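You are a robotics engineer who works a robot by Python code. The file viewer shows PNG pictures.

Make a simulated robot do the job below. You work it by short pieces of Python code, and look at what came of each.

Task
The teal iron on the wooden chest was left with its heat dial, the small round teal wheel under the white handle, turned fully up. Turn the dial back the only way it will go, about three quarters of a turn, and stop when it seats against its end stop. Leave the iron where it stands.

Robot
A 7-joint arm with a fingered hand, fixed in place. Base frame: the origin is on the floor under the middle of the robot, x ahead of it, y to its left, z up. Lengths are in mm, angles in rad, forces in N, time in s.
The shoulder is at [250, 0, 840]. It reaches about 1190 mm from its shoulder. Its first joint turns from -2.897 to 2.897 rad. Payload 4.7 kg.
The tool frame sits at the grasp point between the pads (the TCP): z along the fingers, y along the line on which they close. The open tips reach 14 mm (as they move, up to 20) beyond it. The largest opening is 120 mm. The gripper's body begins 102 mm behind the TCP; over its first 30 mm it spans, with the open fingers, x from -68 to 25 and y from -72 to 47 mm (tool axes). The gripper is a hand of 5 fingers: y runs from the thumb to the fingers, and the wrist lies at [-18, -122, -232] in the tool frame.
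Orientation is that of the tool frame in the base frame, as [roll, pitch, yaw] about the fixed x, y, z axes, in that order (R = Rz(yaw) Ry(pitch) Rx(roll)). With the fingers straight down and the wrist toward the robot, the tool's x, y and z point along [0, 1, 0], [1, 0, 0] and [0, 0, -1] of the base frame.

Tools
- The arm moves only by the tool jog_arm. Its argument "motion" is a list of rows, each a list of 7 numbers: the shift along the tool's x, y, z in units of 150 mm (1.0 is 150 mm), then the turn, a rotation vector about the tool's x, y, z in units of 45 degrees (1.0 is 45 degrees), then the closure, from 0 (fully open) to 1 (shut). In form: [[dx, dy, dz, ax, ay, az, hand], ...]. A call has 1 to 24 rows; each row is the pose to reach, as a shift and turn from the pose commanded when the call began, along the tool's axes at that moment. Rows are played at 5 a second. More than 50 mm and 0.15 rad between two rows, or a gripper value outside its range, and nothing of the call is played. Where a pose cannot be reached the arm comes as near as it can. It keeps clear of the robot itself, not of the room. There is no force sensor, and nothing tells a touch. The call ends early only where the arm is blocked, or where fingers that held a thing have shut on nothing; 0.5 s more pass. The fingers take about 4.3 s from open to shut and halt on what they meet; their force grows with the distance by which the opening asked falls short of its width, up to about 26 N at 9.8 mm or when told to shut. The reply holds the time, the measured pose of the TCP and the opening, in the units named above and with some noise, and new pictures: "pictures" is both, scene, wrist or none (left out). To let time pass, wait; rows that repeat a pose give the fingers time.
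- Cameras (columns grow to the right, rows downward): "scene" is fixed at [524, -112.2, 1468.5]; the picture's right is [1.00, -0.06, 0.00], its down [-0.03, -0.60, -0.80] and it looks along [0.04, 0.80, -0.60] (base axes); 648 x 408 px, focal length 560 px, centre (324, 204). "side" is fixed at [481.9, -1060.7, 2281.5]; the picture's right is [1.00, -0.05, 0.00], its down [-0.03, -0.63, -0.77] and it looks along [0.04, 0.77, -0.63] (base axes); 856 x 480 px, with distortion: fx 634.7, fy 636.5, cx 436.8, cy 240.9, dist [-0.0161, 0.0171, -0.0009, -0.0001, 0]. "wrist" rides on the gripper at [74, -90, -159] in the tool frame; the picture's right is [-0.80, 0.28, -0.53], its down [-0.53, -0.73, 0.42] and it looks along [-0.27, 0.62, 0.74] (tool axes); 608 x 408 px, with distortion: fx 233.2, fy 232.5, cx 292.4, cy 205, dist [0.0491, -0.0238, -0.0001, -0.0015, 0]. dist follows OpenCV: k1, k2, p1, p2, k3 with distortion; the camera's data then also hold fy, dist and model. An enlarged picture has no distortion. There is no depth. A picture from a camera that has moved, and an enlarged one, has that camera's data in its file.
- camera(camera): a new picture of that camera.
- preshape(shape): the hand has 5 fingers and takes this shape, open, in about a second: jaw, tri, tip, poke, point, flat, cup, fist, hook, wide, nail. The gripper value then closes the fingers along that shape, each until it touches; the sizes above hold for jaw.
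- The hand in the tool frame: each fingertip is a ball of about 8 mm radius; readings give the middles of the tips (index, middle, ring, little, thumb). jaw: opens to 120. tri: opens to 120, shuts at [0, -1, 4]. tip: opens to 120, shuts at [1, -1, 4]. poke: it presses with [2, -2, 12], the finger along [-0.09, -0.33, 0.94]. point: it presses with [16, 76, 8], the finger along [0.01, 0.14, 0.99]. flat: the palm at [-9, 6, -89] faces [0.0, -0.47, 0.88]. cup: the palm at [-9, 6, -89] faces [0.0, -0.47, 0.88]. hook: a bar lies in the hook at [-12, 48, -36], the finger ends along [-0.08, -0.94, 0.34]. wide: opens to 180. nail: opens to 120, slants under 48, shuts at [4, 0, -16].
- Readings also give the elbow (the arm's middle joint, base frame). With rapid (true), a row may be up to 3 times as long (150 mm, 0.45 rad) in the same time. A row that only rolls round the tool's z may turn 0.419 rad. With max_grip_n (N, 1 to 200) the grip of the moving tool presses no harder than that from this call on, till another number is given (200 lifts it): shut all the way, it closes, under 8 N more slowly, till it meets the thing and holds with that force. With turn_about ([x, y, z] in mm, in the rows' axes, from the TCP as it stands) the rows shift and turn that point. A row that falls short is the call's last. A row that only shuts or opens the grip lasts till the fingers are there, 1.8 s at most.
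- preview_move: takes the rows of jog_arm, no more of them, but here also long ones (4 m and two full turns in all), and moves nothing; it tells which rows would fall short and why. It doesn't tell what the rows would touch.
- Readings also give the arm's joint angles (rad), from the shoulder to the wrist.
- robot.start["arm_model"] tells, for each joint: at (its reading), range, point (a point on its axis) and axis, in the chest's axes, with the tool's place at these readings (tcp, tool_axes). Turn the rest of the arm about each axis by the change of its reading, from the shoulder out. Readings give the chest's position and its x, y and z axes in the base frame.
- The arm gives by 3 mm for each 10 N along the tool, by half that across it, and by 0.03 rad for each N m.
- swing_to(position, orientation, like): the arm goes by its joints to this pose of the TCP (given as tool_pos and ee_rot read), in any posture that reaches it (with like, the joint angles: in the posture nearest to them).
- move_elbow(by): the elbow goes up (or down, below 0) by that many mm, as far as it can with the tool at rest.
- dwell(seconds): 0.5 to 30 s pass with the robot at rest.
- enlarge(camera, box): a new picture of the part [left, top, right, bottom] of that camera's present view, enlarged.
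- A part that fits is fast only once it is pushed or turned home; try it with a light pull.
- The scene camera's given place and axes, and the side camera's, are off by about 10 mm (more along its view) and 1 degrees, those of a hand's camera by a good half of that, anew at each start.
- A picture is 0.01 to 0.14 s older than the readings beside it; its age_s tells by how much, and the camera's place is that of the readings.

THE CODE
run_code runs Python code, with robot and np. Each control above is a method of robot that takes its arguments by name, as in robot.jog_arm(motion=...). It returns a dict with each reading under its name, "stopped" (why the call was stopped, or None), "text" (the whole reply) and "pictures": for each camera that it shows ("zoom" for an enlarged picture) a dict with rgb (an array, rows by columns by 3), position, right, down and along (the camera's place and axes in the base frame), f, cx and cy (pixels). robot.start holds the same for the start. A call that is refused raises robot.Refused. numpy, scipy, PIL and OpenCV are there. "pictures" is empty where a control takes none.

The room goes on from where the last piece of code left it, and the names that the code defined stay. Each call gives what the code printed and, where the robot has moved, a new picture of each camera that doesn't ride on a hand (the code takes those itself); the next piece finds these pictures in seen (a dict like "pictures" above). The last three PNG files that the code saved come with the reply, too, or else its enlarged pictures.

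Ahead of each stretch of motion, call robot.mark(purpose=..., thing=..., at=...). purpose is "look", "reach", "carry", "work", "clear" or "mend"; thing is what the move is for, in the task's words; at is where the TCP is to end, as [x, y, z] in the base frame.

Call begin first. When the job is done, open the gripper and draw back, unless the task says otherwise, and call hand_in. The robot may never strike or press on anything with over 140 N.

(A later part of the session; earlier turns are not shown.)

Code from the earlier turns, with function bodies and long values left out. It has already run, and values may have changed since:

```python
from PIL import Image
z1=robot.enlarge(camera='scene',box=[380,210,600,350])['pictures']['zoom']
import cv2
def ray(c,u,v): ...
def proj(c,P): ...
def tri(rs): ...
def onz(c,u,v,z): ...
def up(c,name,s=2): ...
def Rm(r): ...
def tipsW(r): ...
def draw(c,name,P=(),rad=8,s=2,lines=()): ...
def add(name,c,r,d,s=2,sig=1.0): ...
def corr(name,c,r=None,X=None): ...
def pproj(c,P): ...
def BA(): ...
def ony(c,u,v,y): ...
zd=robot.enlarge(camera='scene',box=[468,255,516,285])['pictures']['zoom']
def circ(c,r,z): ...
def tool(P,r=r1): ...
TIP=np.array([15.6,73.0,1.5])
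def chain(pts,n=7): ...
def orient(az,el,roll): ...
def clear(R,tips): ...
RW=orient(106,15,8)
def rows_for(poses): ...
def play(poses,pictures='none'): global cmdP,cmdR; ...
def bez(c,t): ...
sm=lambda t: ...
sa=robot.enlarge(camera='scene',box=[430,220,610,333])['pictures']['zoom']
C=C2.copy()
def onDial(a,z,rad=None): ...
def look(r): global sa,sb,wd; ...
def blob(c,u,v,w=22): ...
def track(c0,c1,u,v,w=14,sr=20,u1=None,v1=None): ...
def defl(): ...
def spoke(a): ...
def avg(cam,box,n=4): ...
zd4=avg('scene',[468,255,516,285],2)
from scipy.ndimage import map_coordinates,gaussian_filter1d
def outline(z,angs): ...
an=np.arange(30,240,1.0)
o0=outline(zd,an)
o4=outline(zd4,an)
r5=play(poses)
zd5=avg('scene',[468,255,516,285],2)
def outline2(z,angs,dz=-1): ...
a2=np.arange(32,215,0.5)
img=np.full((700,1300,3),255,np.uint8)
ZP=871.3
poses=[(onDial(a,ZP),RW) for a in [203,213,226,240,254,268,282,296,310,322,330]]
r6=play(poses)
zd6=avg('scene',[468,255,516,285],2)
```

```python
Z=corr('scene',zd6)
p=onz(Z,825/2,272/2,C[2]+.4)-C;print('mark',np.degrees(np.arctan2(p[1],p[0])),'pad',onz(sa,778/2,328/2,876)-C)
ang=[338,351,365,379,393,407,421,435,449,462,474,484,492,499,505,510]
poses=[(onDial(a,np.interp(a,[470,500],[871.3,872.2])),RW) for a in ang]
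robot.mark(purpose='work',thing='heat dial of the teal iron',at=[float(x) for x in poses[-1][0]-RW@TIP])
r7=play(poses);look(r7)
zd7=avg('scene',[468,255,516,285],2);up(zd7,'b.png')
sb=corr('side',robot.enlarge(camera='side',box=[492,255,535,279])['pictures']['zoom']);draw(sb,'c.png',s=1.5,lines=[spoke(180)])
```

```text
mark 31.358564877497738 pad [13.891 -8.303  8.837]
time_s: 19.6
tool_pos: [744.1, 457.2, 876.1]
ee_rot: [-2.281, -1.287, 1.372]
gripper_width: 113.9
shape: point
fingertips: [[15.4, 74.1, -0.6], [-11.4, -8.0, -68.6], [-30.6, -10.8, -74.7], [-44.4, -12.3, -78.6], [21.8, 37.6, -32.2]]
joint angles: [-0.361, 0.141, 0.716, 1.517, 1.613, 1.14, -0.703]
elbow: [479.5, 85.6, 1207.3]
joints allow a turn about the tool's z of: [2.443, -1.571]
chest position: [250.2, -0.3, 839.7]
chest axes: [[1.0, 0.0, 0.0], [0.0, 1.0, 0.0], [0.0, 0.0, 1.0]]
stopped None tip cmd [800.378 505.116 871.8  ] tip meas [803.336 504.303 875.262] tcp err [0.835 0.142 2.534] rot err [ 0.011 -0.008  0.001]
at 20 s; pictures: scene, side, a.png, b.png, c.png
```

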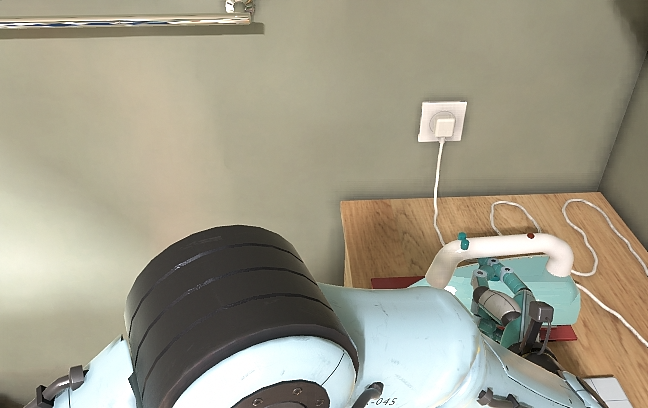

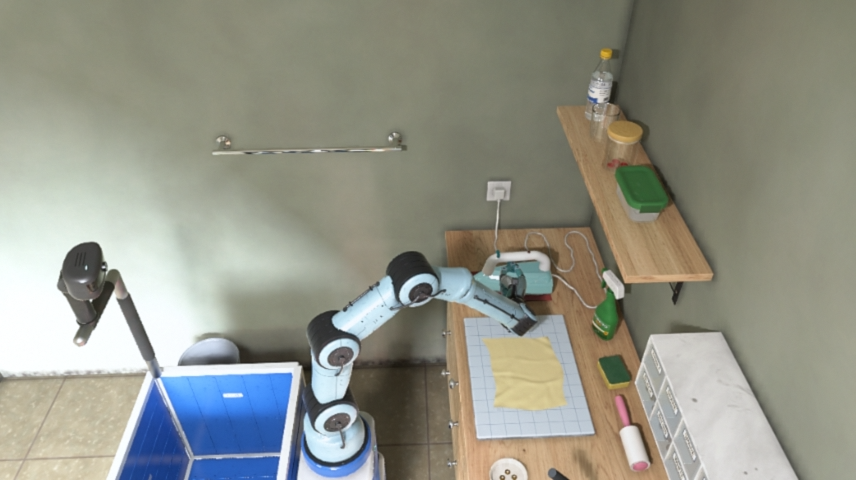

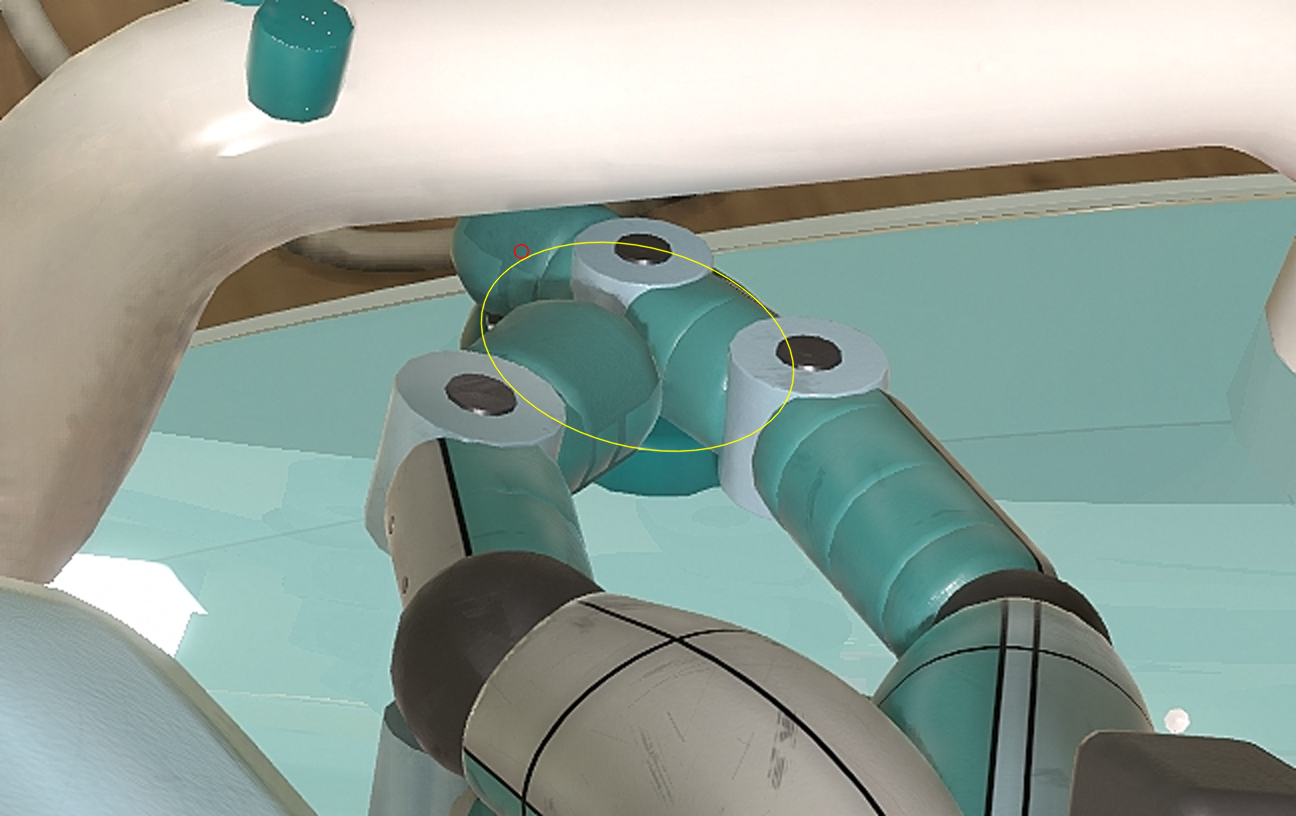

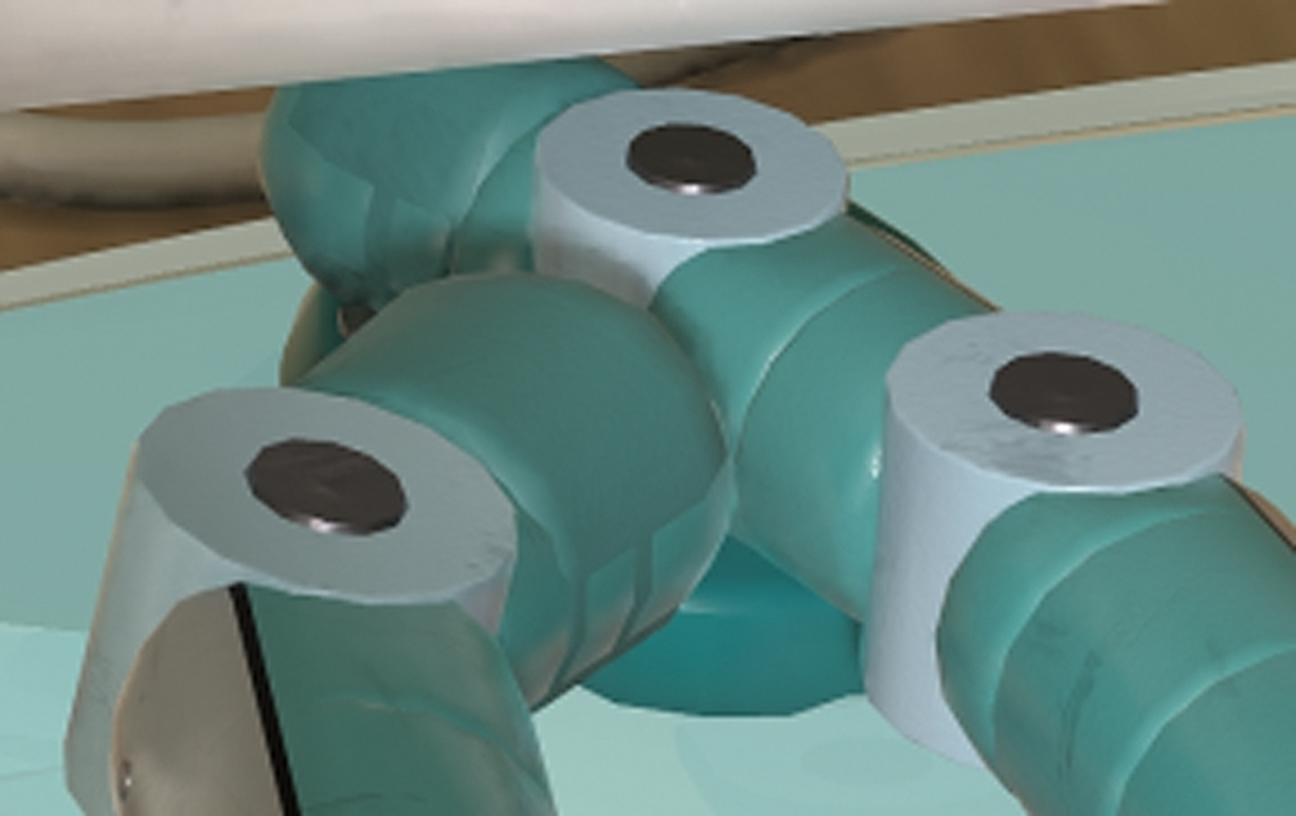

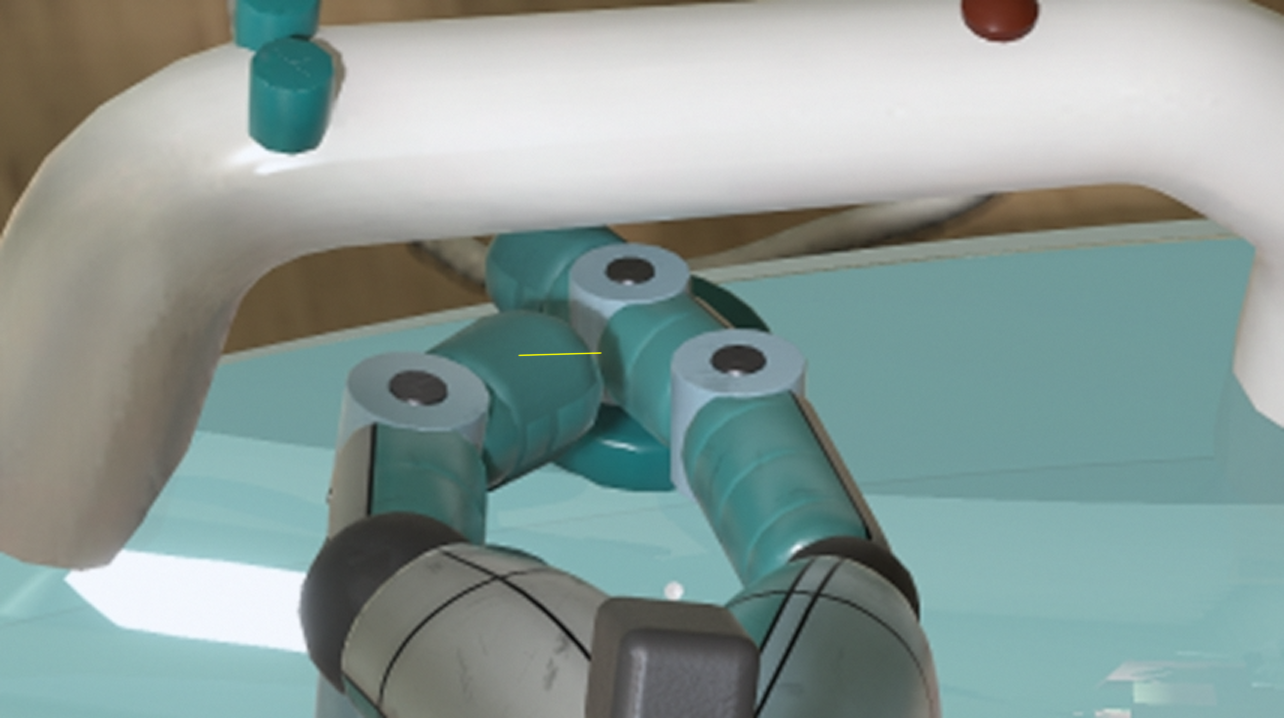

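```python
Z=corr('scene',zd7)
p=onz(Z,345/2,320/2,C[2]+.4)-C;print('mark',np.degrees(np.arctan2(p[1],p[0])),np.hypot(*p[:2]))
ang=[156,166,177,188,198,206]
poses=[(onDial(a,871.6),RW) for a in ang]
robot.mark(purpose='work',thing='heat dial of the teal iron',at=[float(x) for x in poses[-1][0]-RW@TIP])
r8=play(poses);look(r8)
zd8=avg('scene',[468,255,516,285],2);up(zd8,'b.png')
sb=corr('side',robot.enlarge(camera='side',box=[492,255,535,279])['pictures']['zoom']);draw(sb,'c.png',s=1.5)
```

```text
mark 167.77120740810477 18.703261480353586
time_s: 21.2
tool_pos: [741.6, 442.6, 873.7]
ee_rot: [-2.285, -1.29, 1.379]
gripper_width: 113.9
shape: point
fingertips: [[17.2, 74.1, 0.5], [-11.4, -8.0, -68.6], [-30.6, -10.8, -74.7], [-44.4, -12.3, -78.6], [21.8, 37.6, -32.2]]
joint angles: [-0.335, 0.133, 0.721, 1.529, 1.599, 1.161, -0.716]
elbow: [479.1, 78.4, 1210.7]
joints allow a turn about the tool's z of: [2.443, -1.571]
chest position: [250.2, -0.2, 839.7]
chest axes: [[1.0, 0.0001, 0.0001], [-0.0001, 1.0, -0.0001], [-0.0001, 0.0001, 1.0]]
stopped None tip cmd [799.854 490.102 871.2  ] tip meas [800.1   491.22  874.619] tcp err [-1.14   0.556  0.734] rot err [ 0.013 -0.01   0.004]
at 21 s; pictures: scene, side, a.png, b.png, c.png
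```

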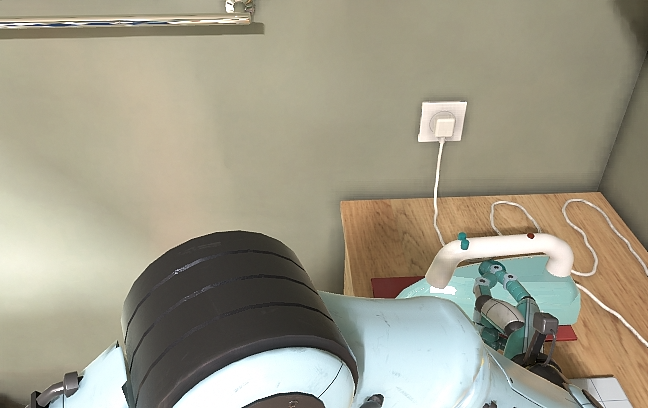

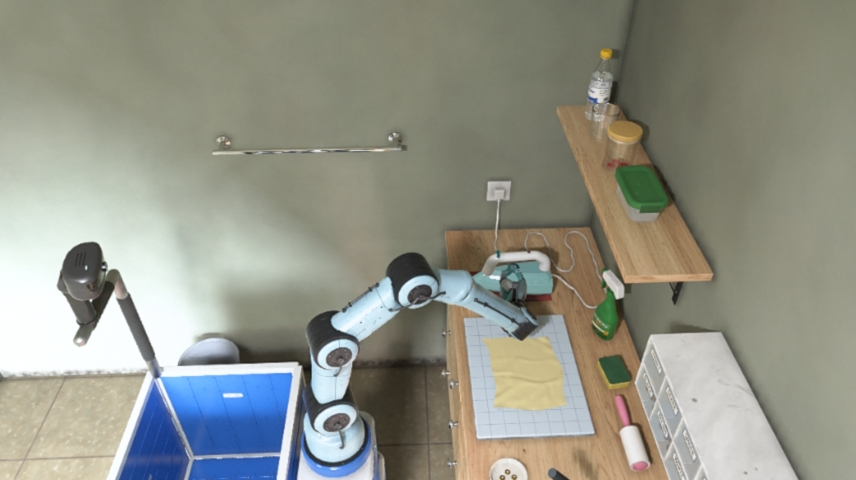

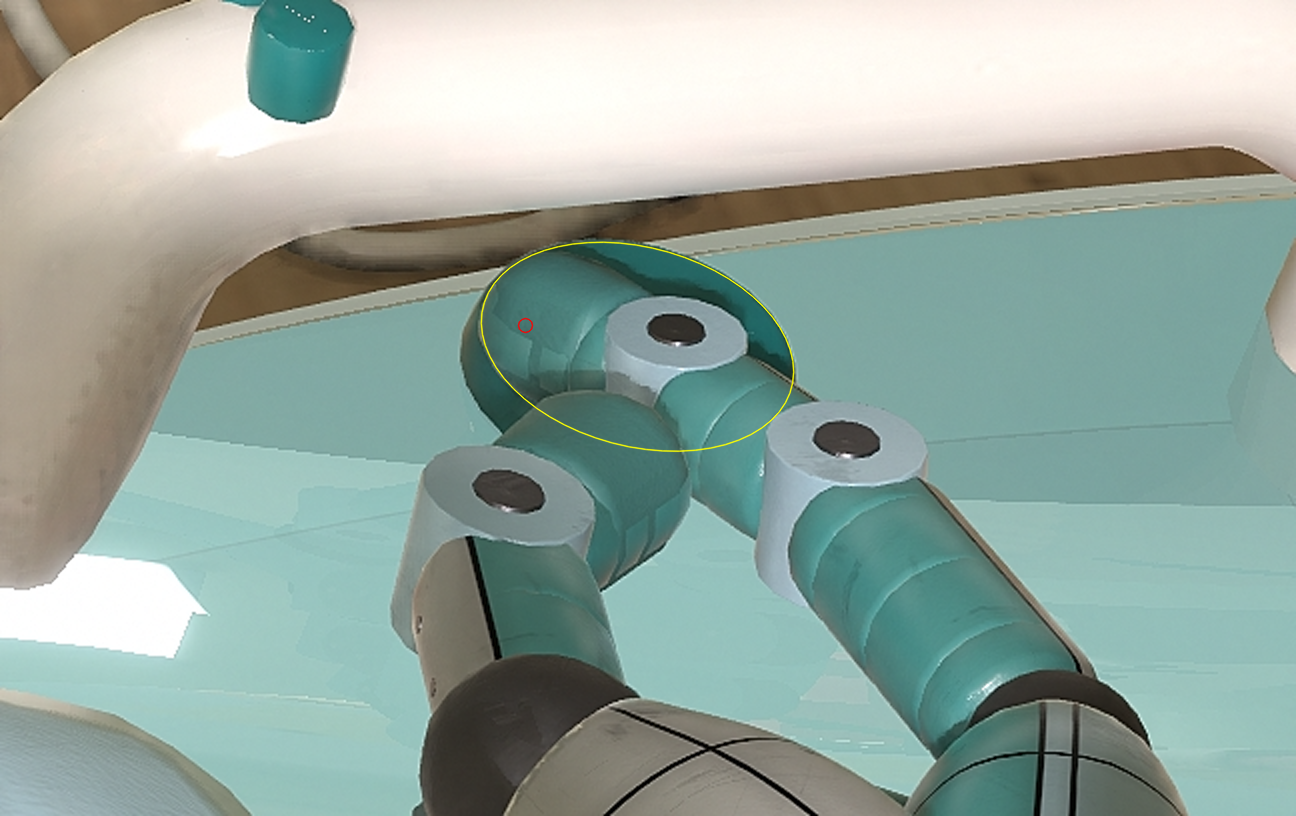

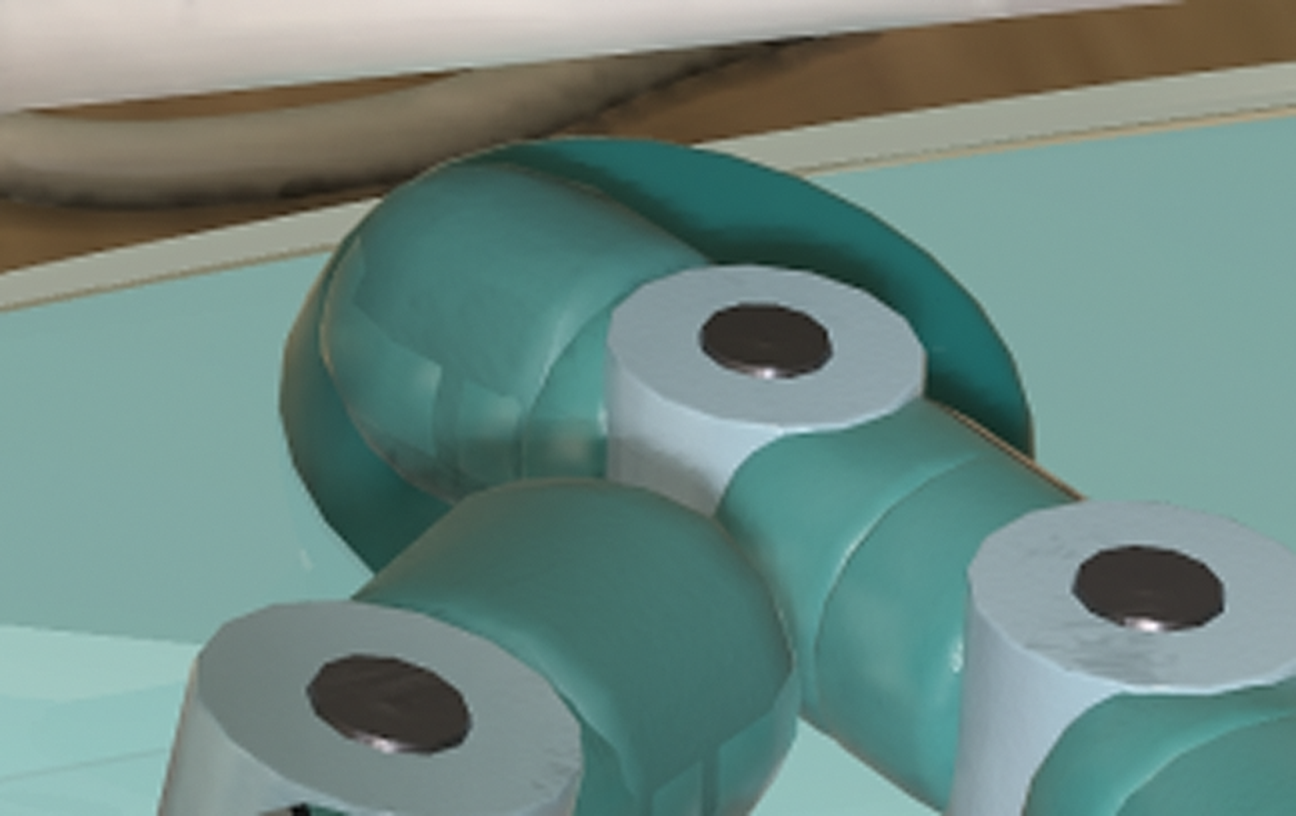

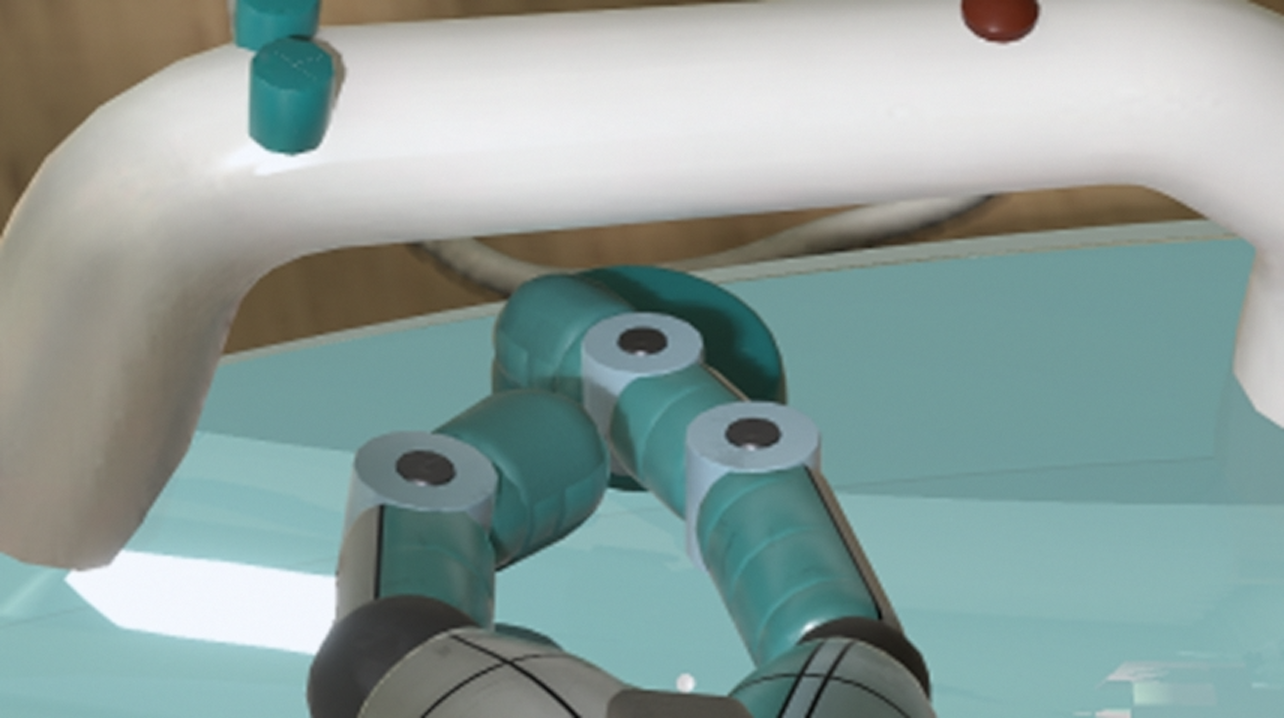

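```python
ang=[214,226,239,252,263,270]
poses=[(onDial(a,871.6),RW) for a in ang]
robot.mark(purpose='work',thing='heat dial of the teal iron',at=[float(x) for x in poses[-1][0]-RW@TIP])
r9=play(poses)
zd9=avg('scene',[468,255,516,285],2);up(zd9,'b.png')
def facets(zs_):
    img=np.full((130*len(zs_)+80,1300,3),255,np.uint8)
    for i,z in enumerate(zs_):
        c=corr('scene',z);g=z['rgb'][...,0].astype(float)
        for aa,x0 in [(np.arange(5,68,.5),0),(np.arange(165,210,.5),700)]:
            out=[]
            for a in np.radians(aa):
                rs=np.arange(19,29,0.02)
                uv=proj(c,C+np.stack([rs*np.cos(a),rs*np.sin(a),-1+0*rs],1))
                gr=np.clip(np.gradient(gaussian_filter1d(map_coordinates(g,[uv[:,1],uv[:,0]],order=1),5)),0,None)**2
                k=np.argmax(gr);sl=slice(max(0,k-25),k+25);out.append((gr*rs)[sl].sum()/gr[sl].sum())
            o=np.array(out);h=gaussian_filter1d(o-np.polyval(np.polyfit(aa,o,3),aa),1.5)
            cv2.polylines(img,[np.stack([x0+(aa-aa[0])*10,100+130*i-h*500],1).astype(np.int32)],False,(200,0,0),1,cv2.LINE_AA)
    for x in range(0,1300,50):cv2.line(img,(x,0),(x,2000),(200,200,200))
    Image.fromarray(img).save('p.png')
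facets([zd,zd8,zd9])
```

```text
time_s: 22.8
tool_pos: [755.6, 433.9, 875.7]
ee_rot: [-2.289, -1.295, 1.384]
gripper_width: 113.9
shape: point
fingertips: [[16.2, 72.1, 1.2], [-11.4, -8.0, -68.6], [-30.6, -10.8, -74.7], [-44.4, -12.3, -78.6], [21.8, 37.6, -32.2]]
joint angles: [-0.314, 0.155, 0.714, 1.504, 1.581, 1.18, -0.709]
elbow: [492.1, 78.1, 1208.4]
joints allow a turn about the tool's z of: [2.269, -1.571]
chest position: [250.0, -0.4, 839.8]
chest axes: [[1.0, -0.0001, 0.0002], [0.0001, 1.0, 0.0001], [-0.0002, -0.0001, 1.0]]
stopped None tip cmd [814.235 481.116 871.2  ] tip meas [811.993 481.668 876.289] tcp err [-1.521  0.842  2.734] rot err [ 0.018 -0.012  0.005]
at 23 s; pictures: scene, side, b.png, p.png
```

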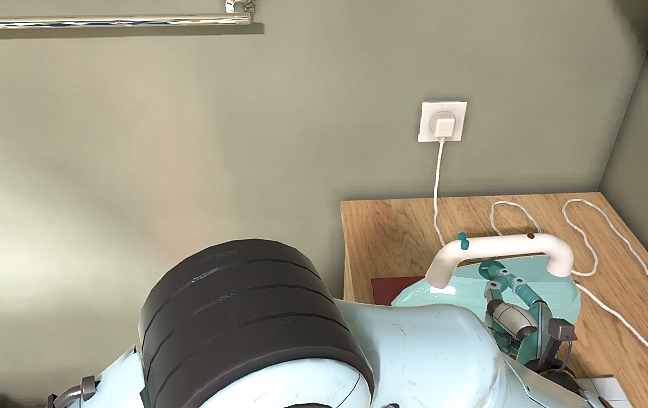

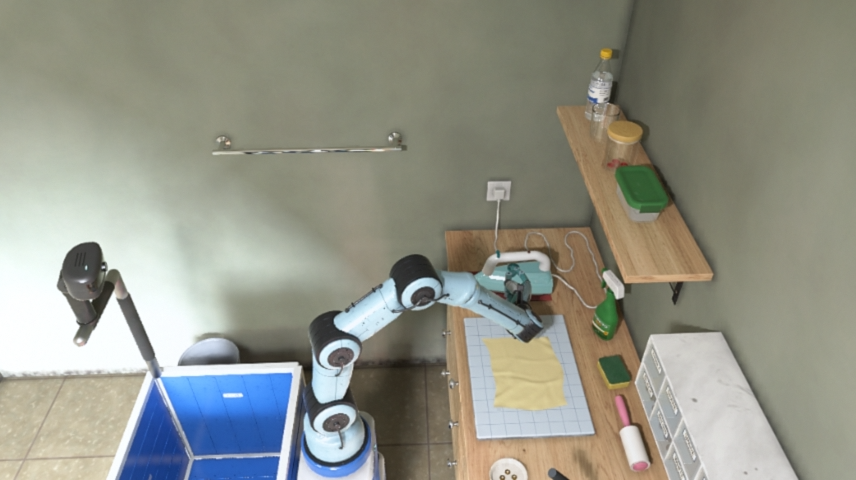

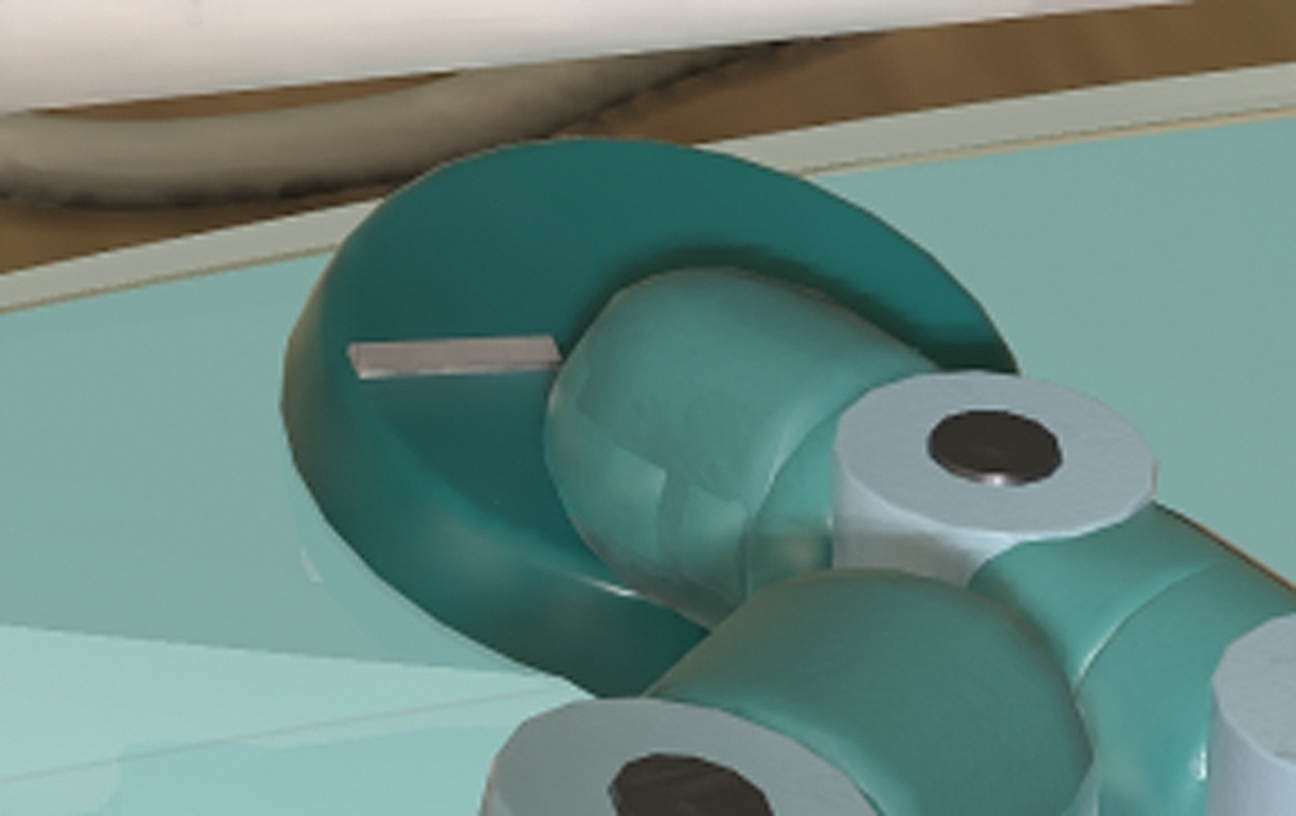

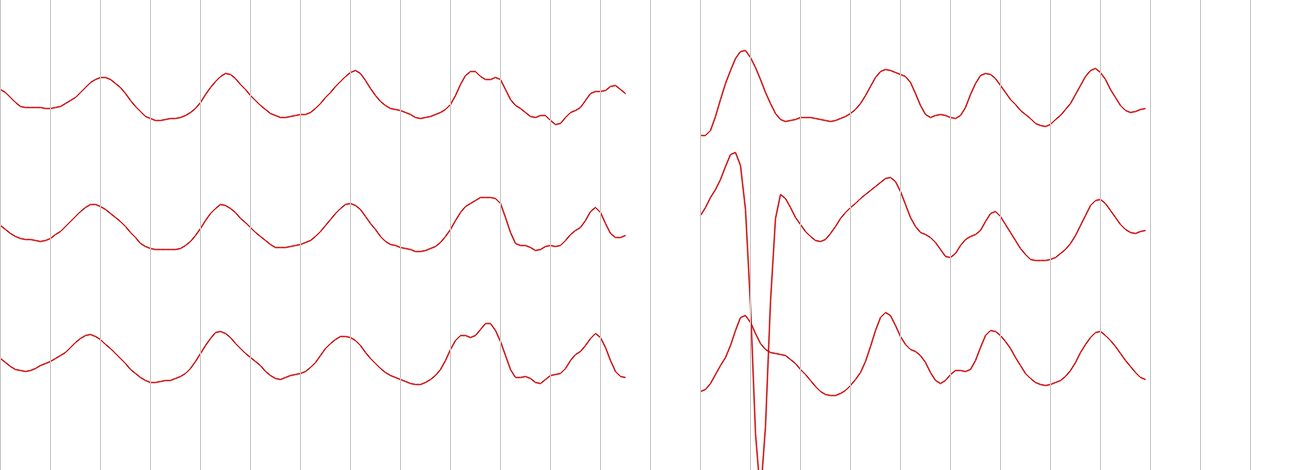

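```python
p0=poses[-1][0]
out=p0+np.array([0,-125,85.])
ctrl=[p0+[0,0,10],p0+[0,-25,15],p0+[0,-75,40],out]
poses=[(p0+[0,0,4],RW),(p0+[0,0,9],RW)]+[(bez(ctrl,t),RW) for t in [0.06,0.2,0.38,0.56,0.73,0.87,0.96,1]]
robot.mark(purpose='clear',thing='heat dial of the teal iron',at=[float(x) for x in out-RW@TIP])
r10=play(poses)
print(robot.preshape(shape='jaw')['text'])
e1=robot.enlarge(camera='scene',box=[380,210,600,350])['pictures']['zoom']
e2=avg('scene',[468,255,516,285],2)
e3=robot.enlarge(camera='wrist',box=[170,70,470,271])['pictures']['zoom']
up(e1,'a.png');draw(corr('scene',e2),'b.png',lines=[spoke(180),circ(C,19.5,C[2]-1)]);draw(corr('wrist',e3),'c.png')
print('iron shift px',track(z1,e1,246,85,w=25))
```

```text
time_s: 25.1
tool_pos: [756.2, 310.1, 958.7]
ee_rot: [-2.258, -1.274, 1.349]
gripper_width: 113.9
shape: point
fingertips: [[15.3, 73.6, -0.1], [-11.4, -8.0, -68.6], [-30.6, -10.8, -74.7], [-44.4, -12.3, -78.6], [21.8, 37.6, -32.2]]
joint angles: [-0.101, 0.026, 0.642, 1.574, 1.391, 1.335, -0.567]
elbow: [437.5, 19.2, 1250.7]
joints allow a turn about the tool's z of: [2.094, -1.222]
chest position: [250.3, -0.2, 839.7]
chest axes: [[1.0, 0.0001, -0.0001], [-0.0001, 1.0, -0.0001], [0.0001, 0.0001, 1.0]]
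stopped None tip cmd [814.235 356.116 956.2  ] tip meas [814.761 357.192 956.71 ] tcp err [-0.921  2.042  0.734] rot err [-0.001  0.001 -0.   ]
time_s: 26.0
tool_pos: [756.3, 310.3, 958.4]
ee_rot: [-2.255, -1.279, 1.347]
gripper_width: 113.6
shape: jaw
fingertips: [[6.7, 68.4, 4.2], [-13.3, 64.6, 5.0], [-32.9, 58.6, 2.4], [-50.1, 58.0, -17.2], [0.7, -65.1, 2.9]]
joint angles: [-0.103, 0.028, 0.642, 1.573, 1.391, 1.337, -0.569]
elbow: [444.0, 19.5, 1246.2]
chest position: [250.3, -0.3, 839.7]
chest axes: [[1.0, 0.0, -0.0001], [0.0, 1.0, 0.0], [0.0001, 0.0, 1.0]]
iron shift px [0.483 0.192 0.97 ]
at 26 s; pictures: scene, side, a.png, b.png, c.png
```

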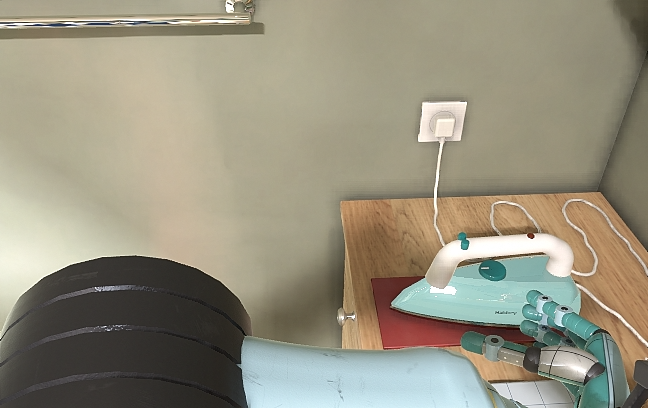

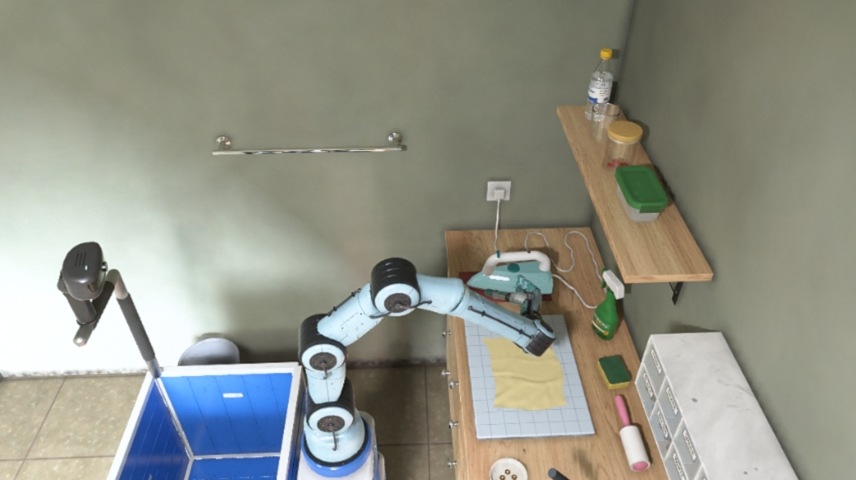

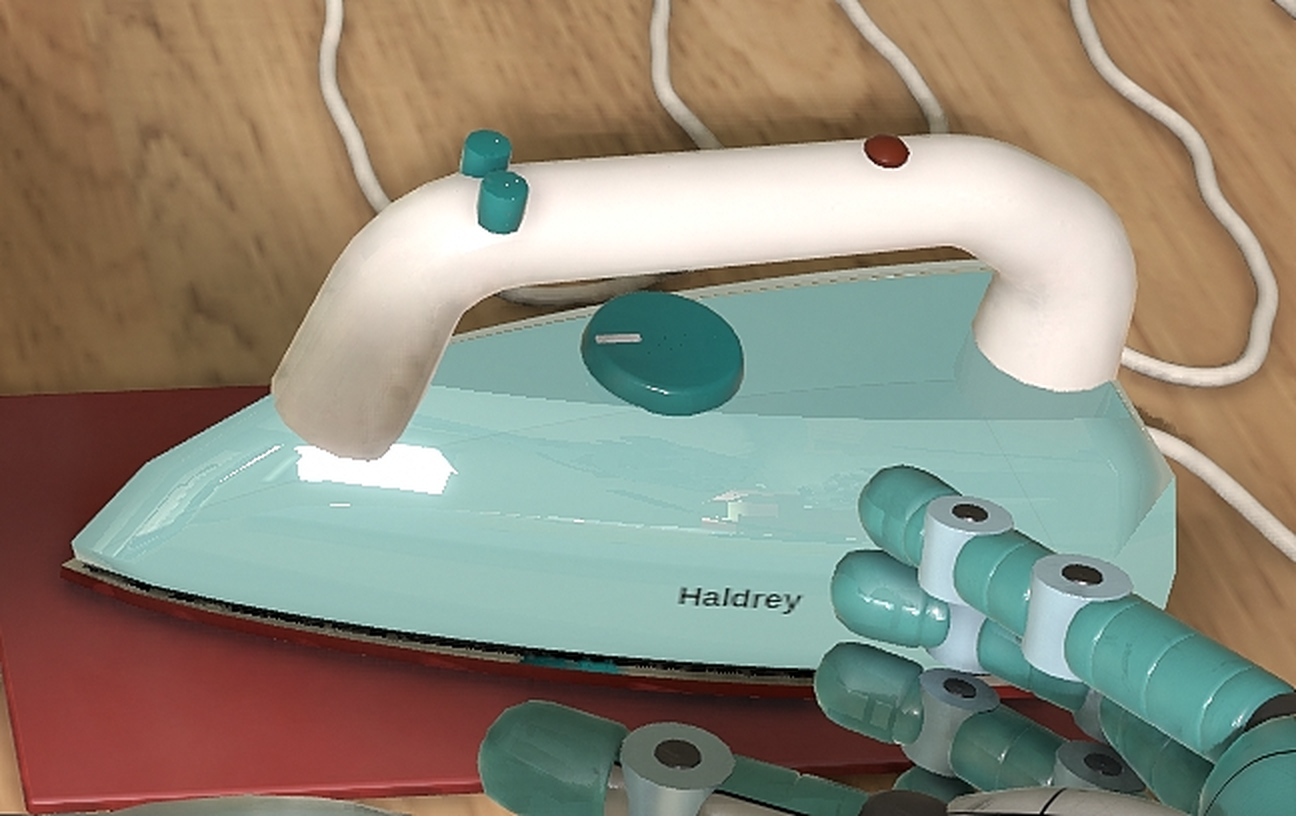

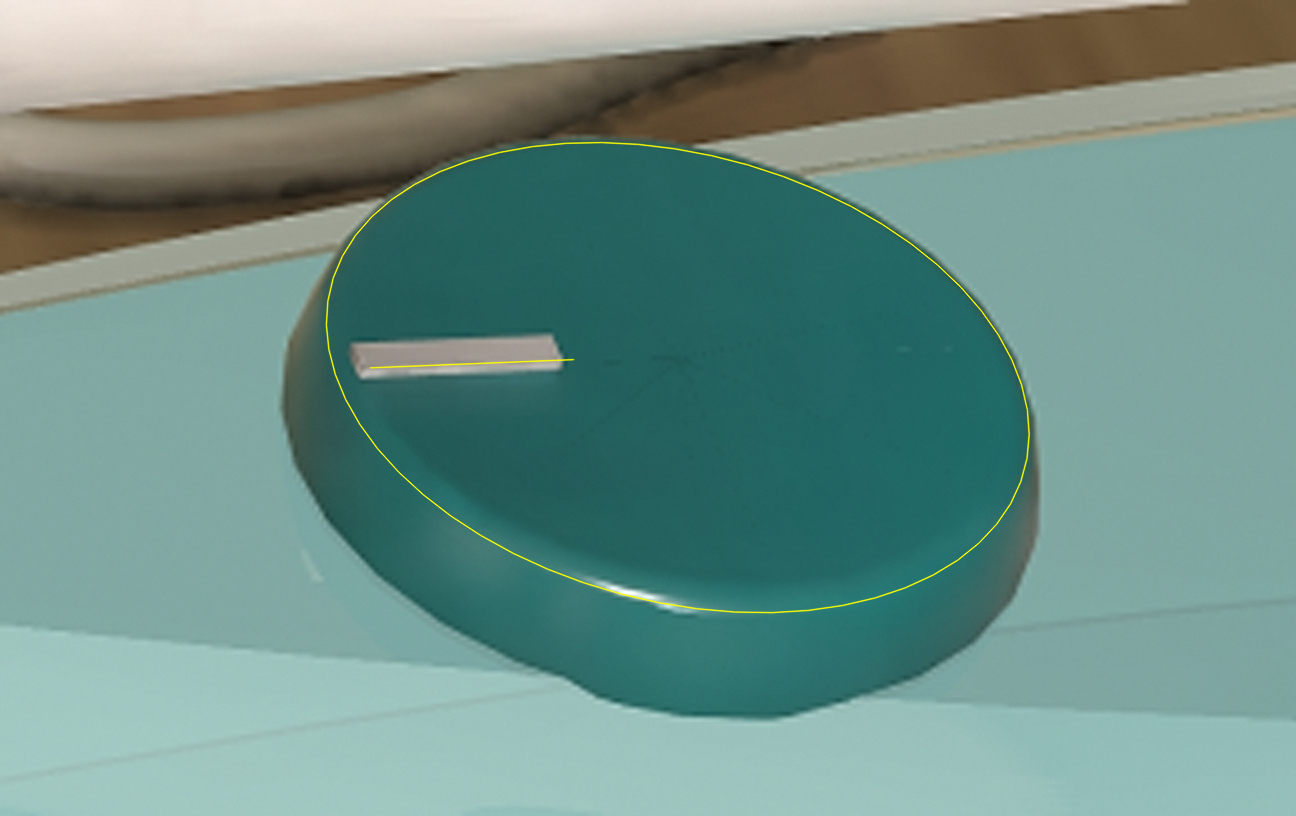

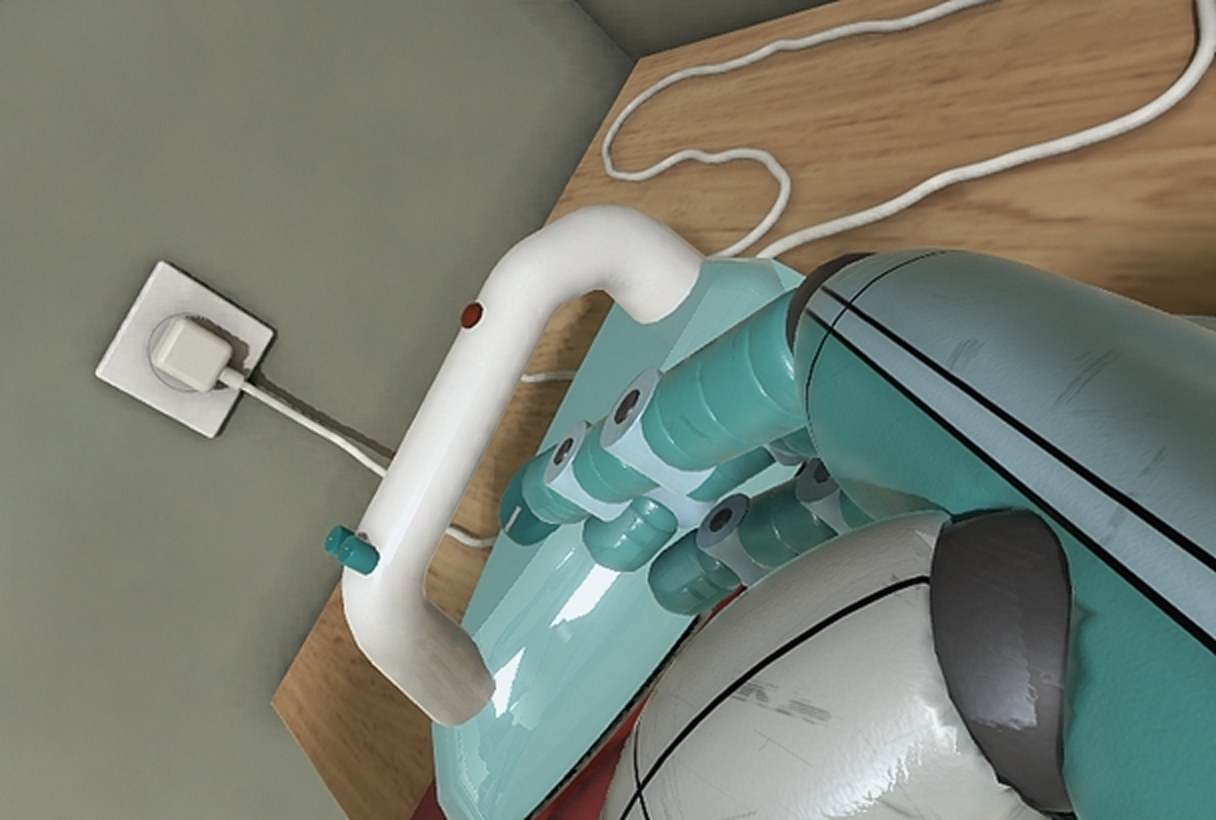

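Request:
hand_in()

```text
Handed in.
```

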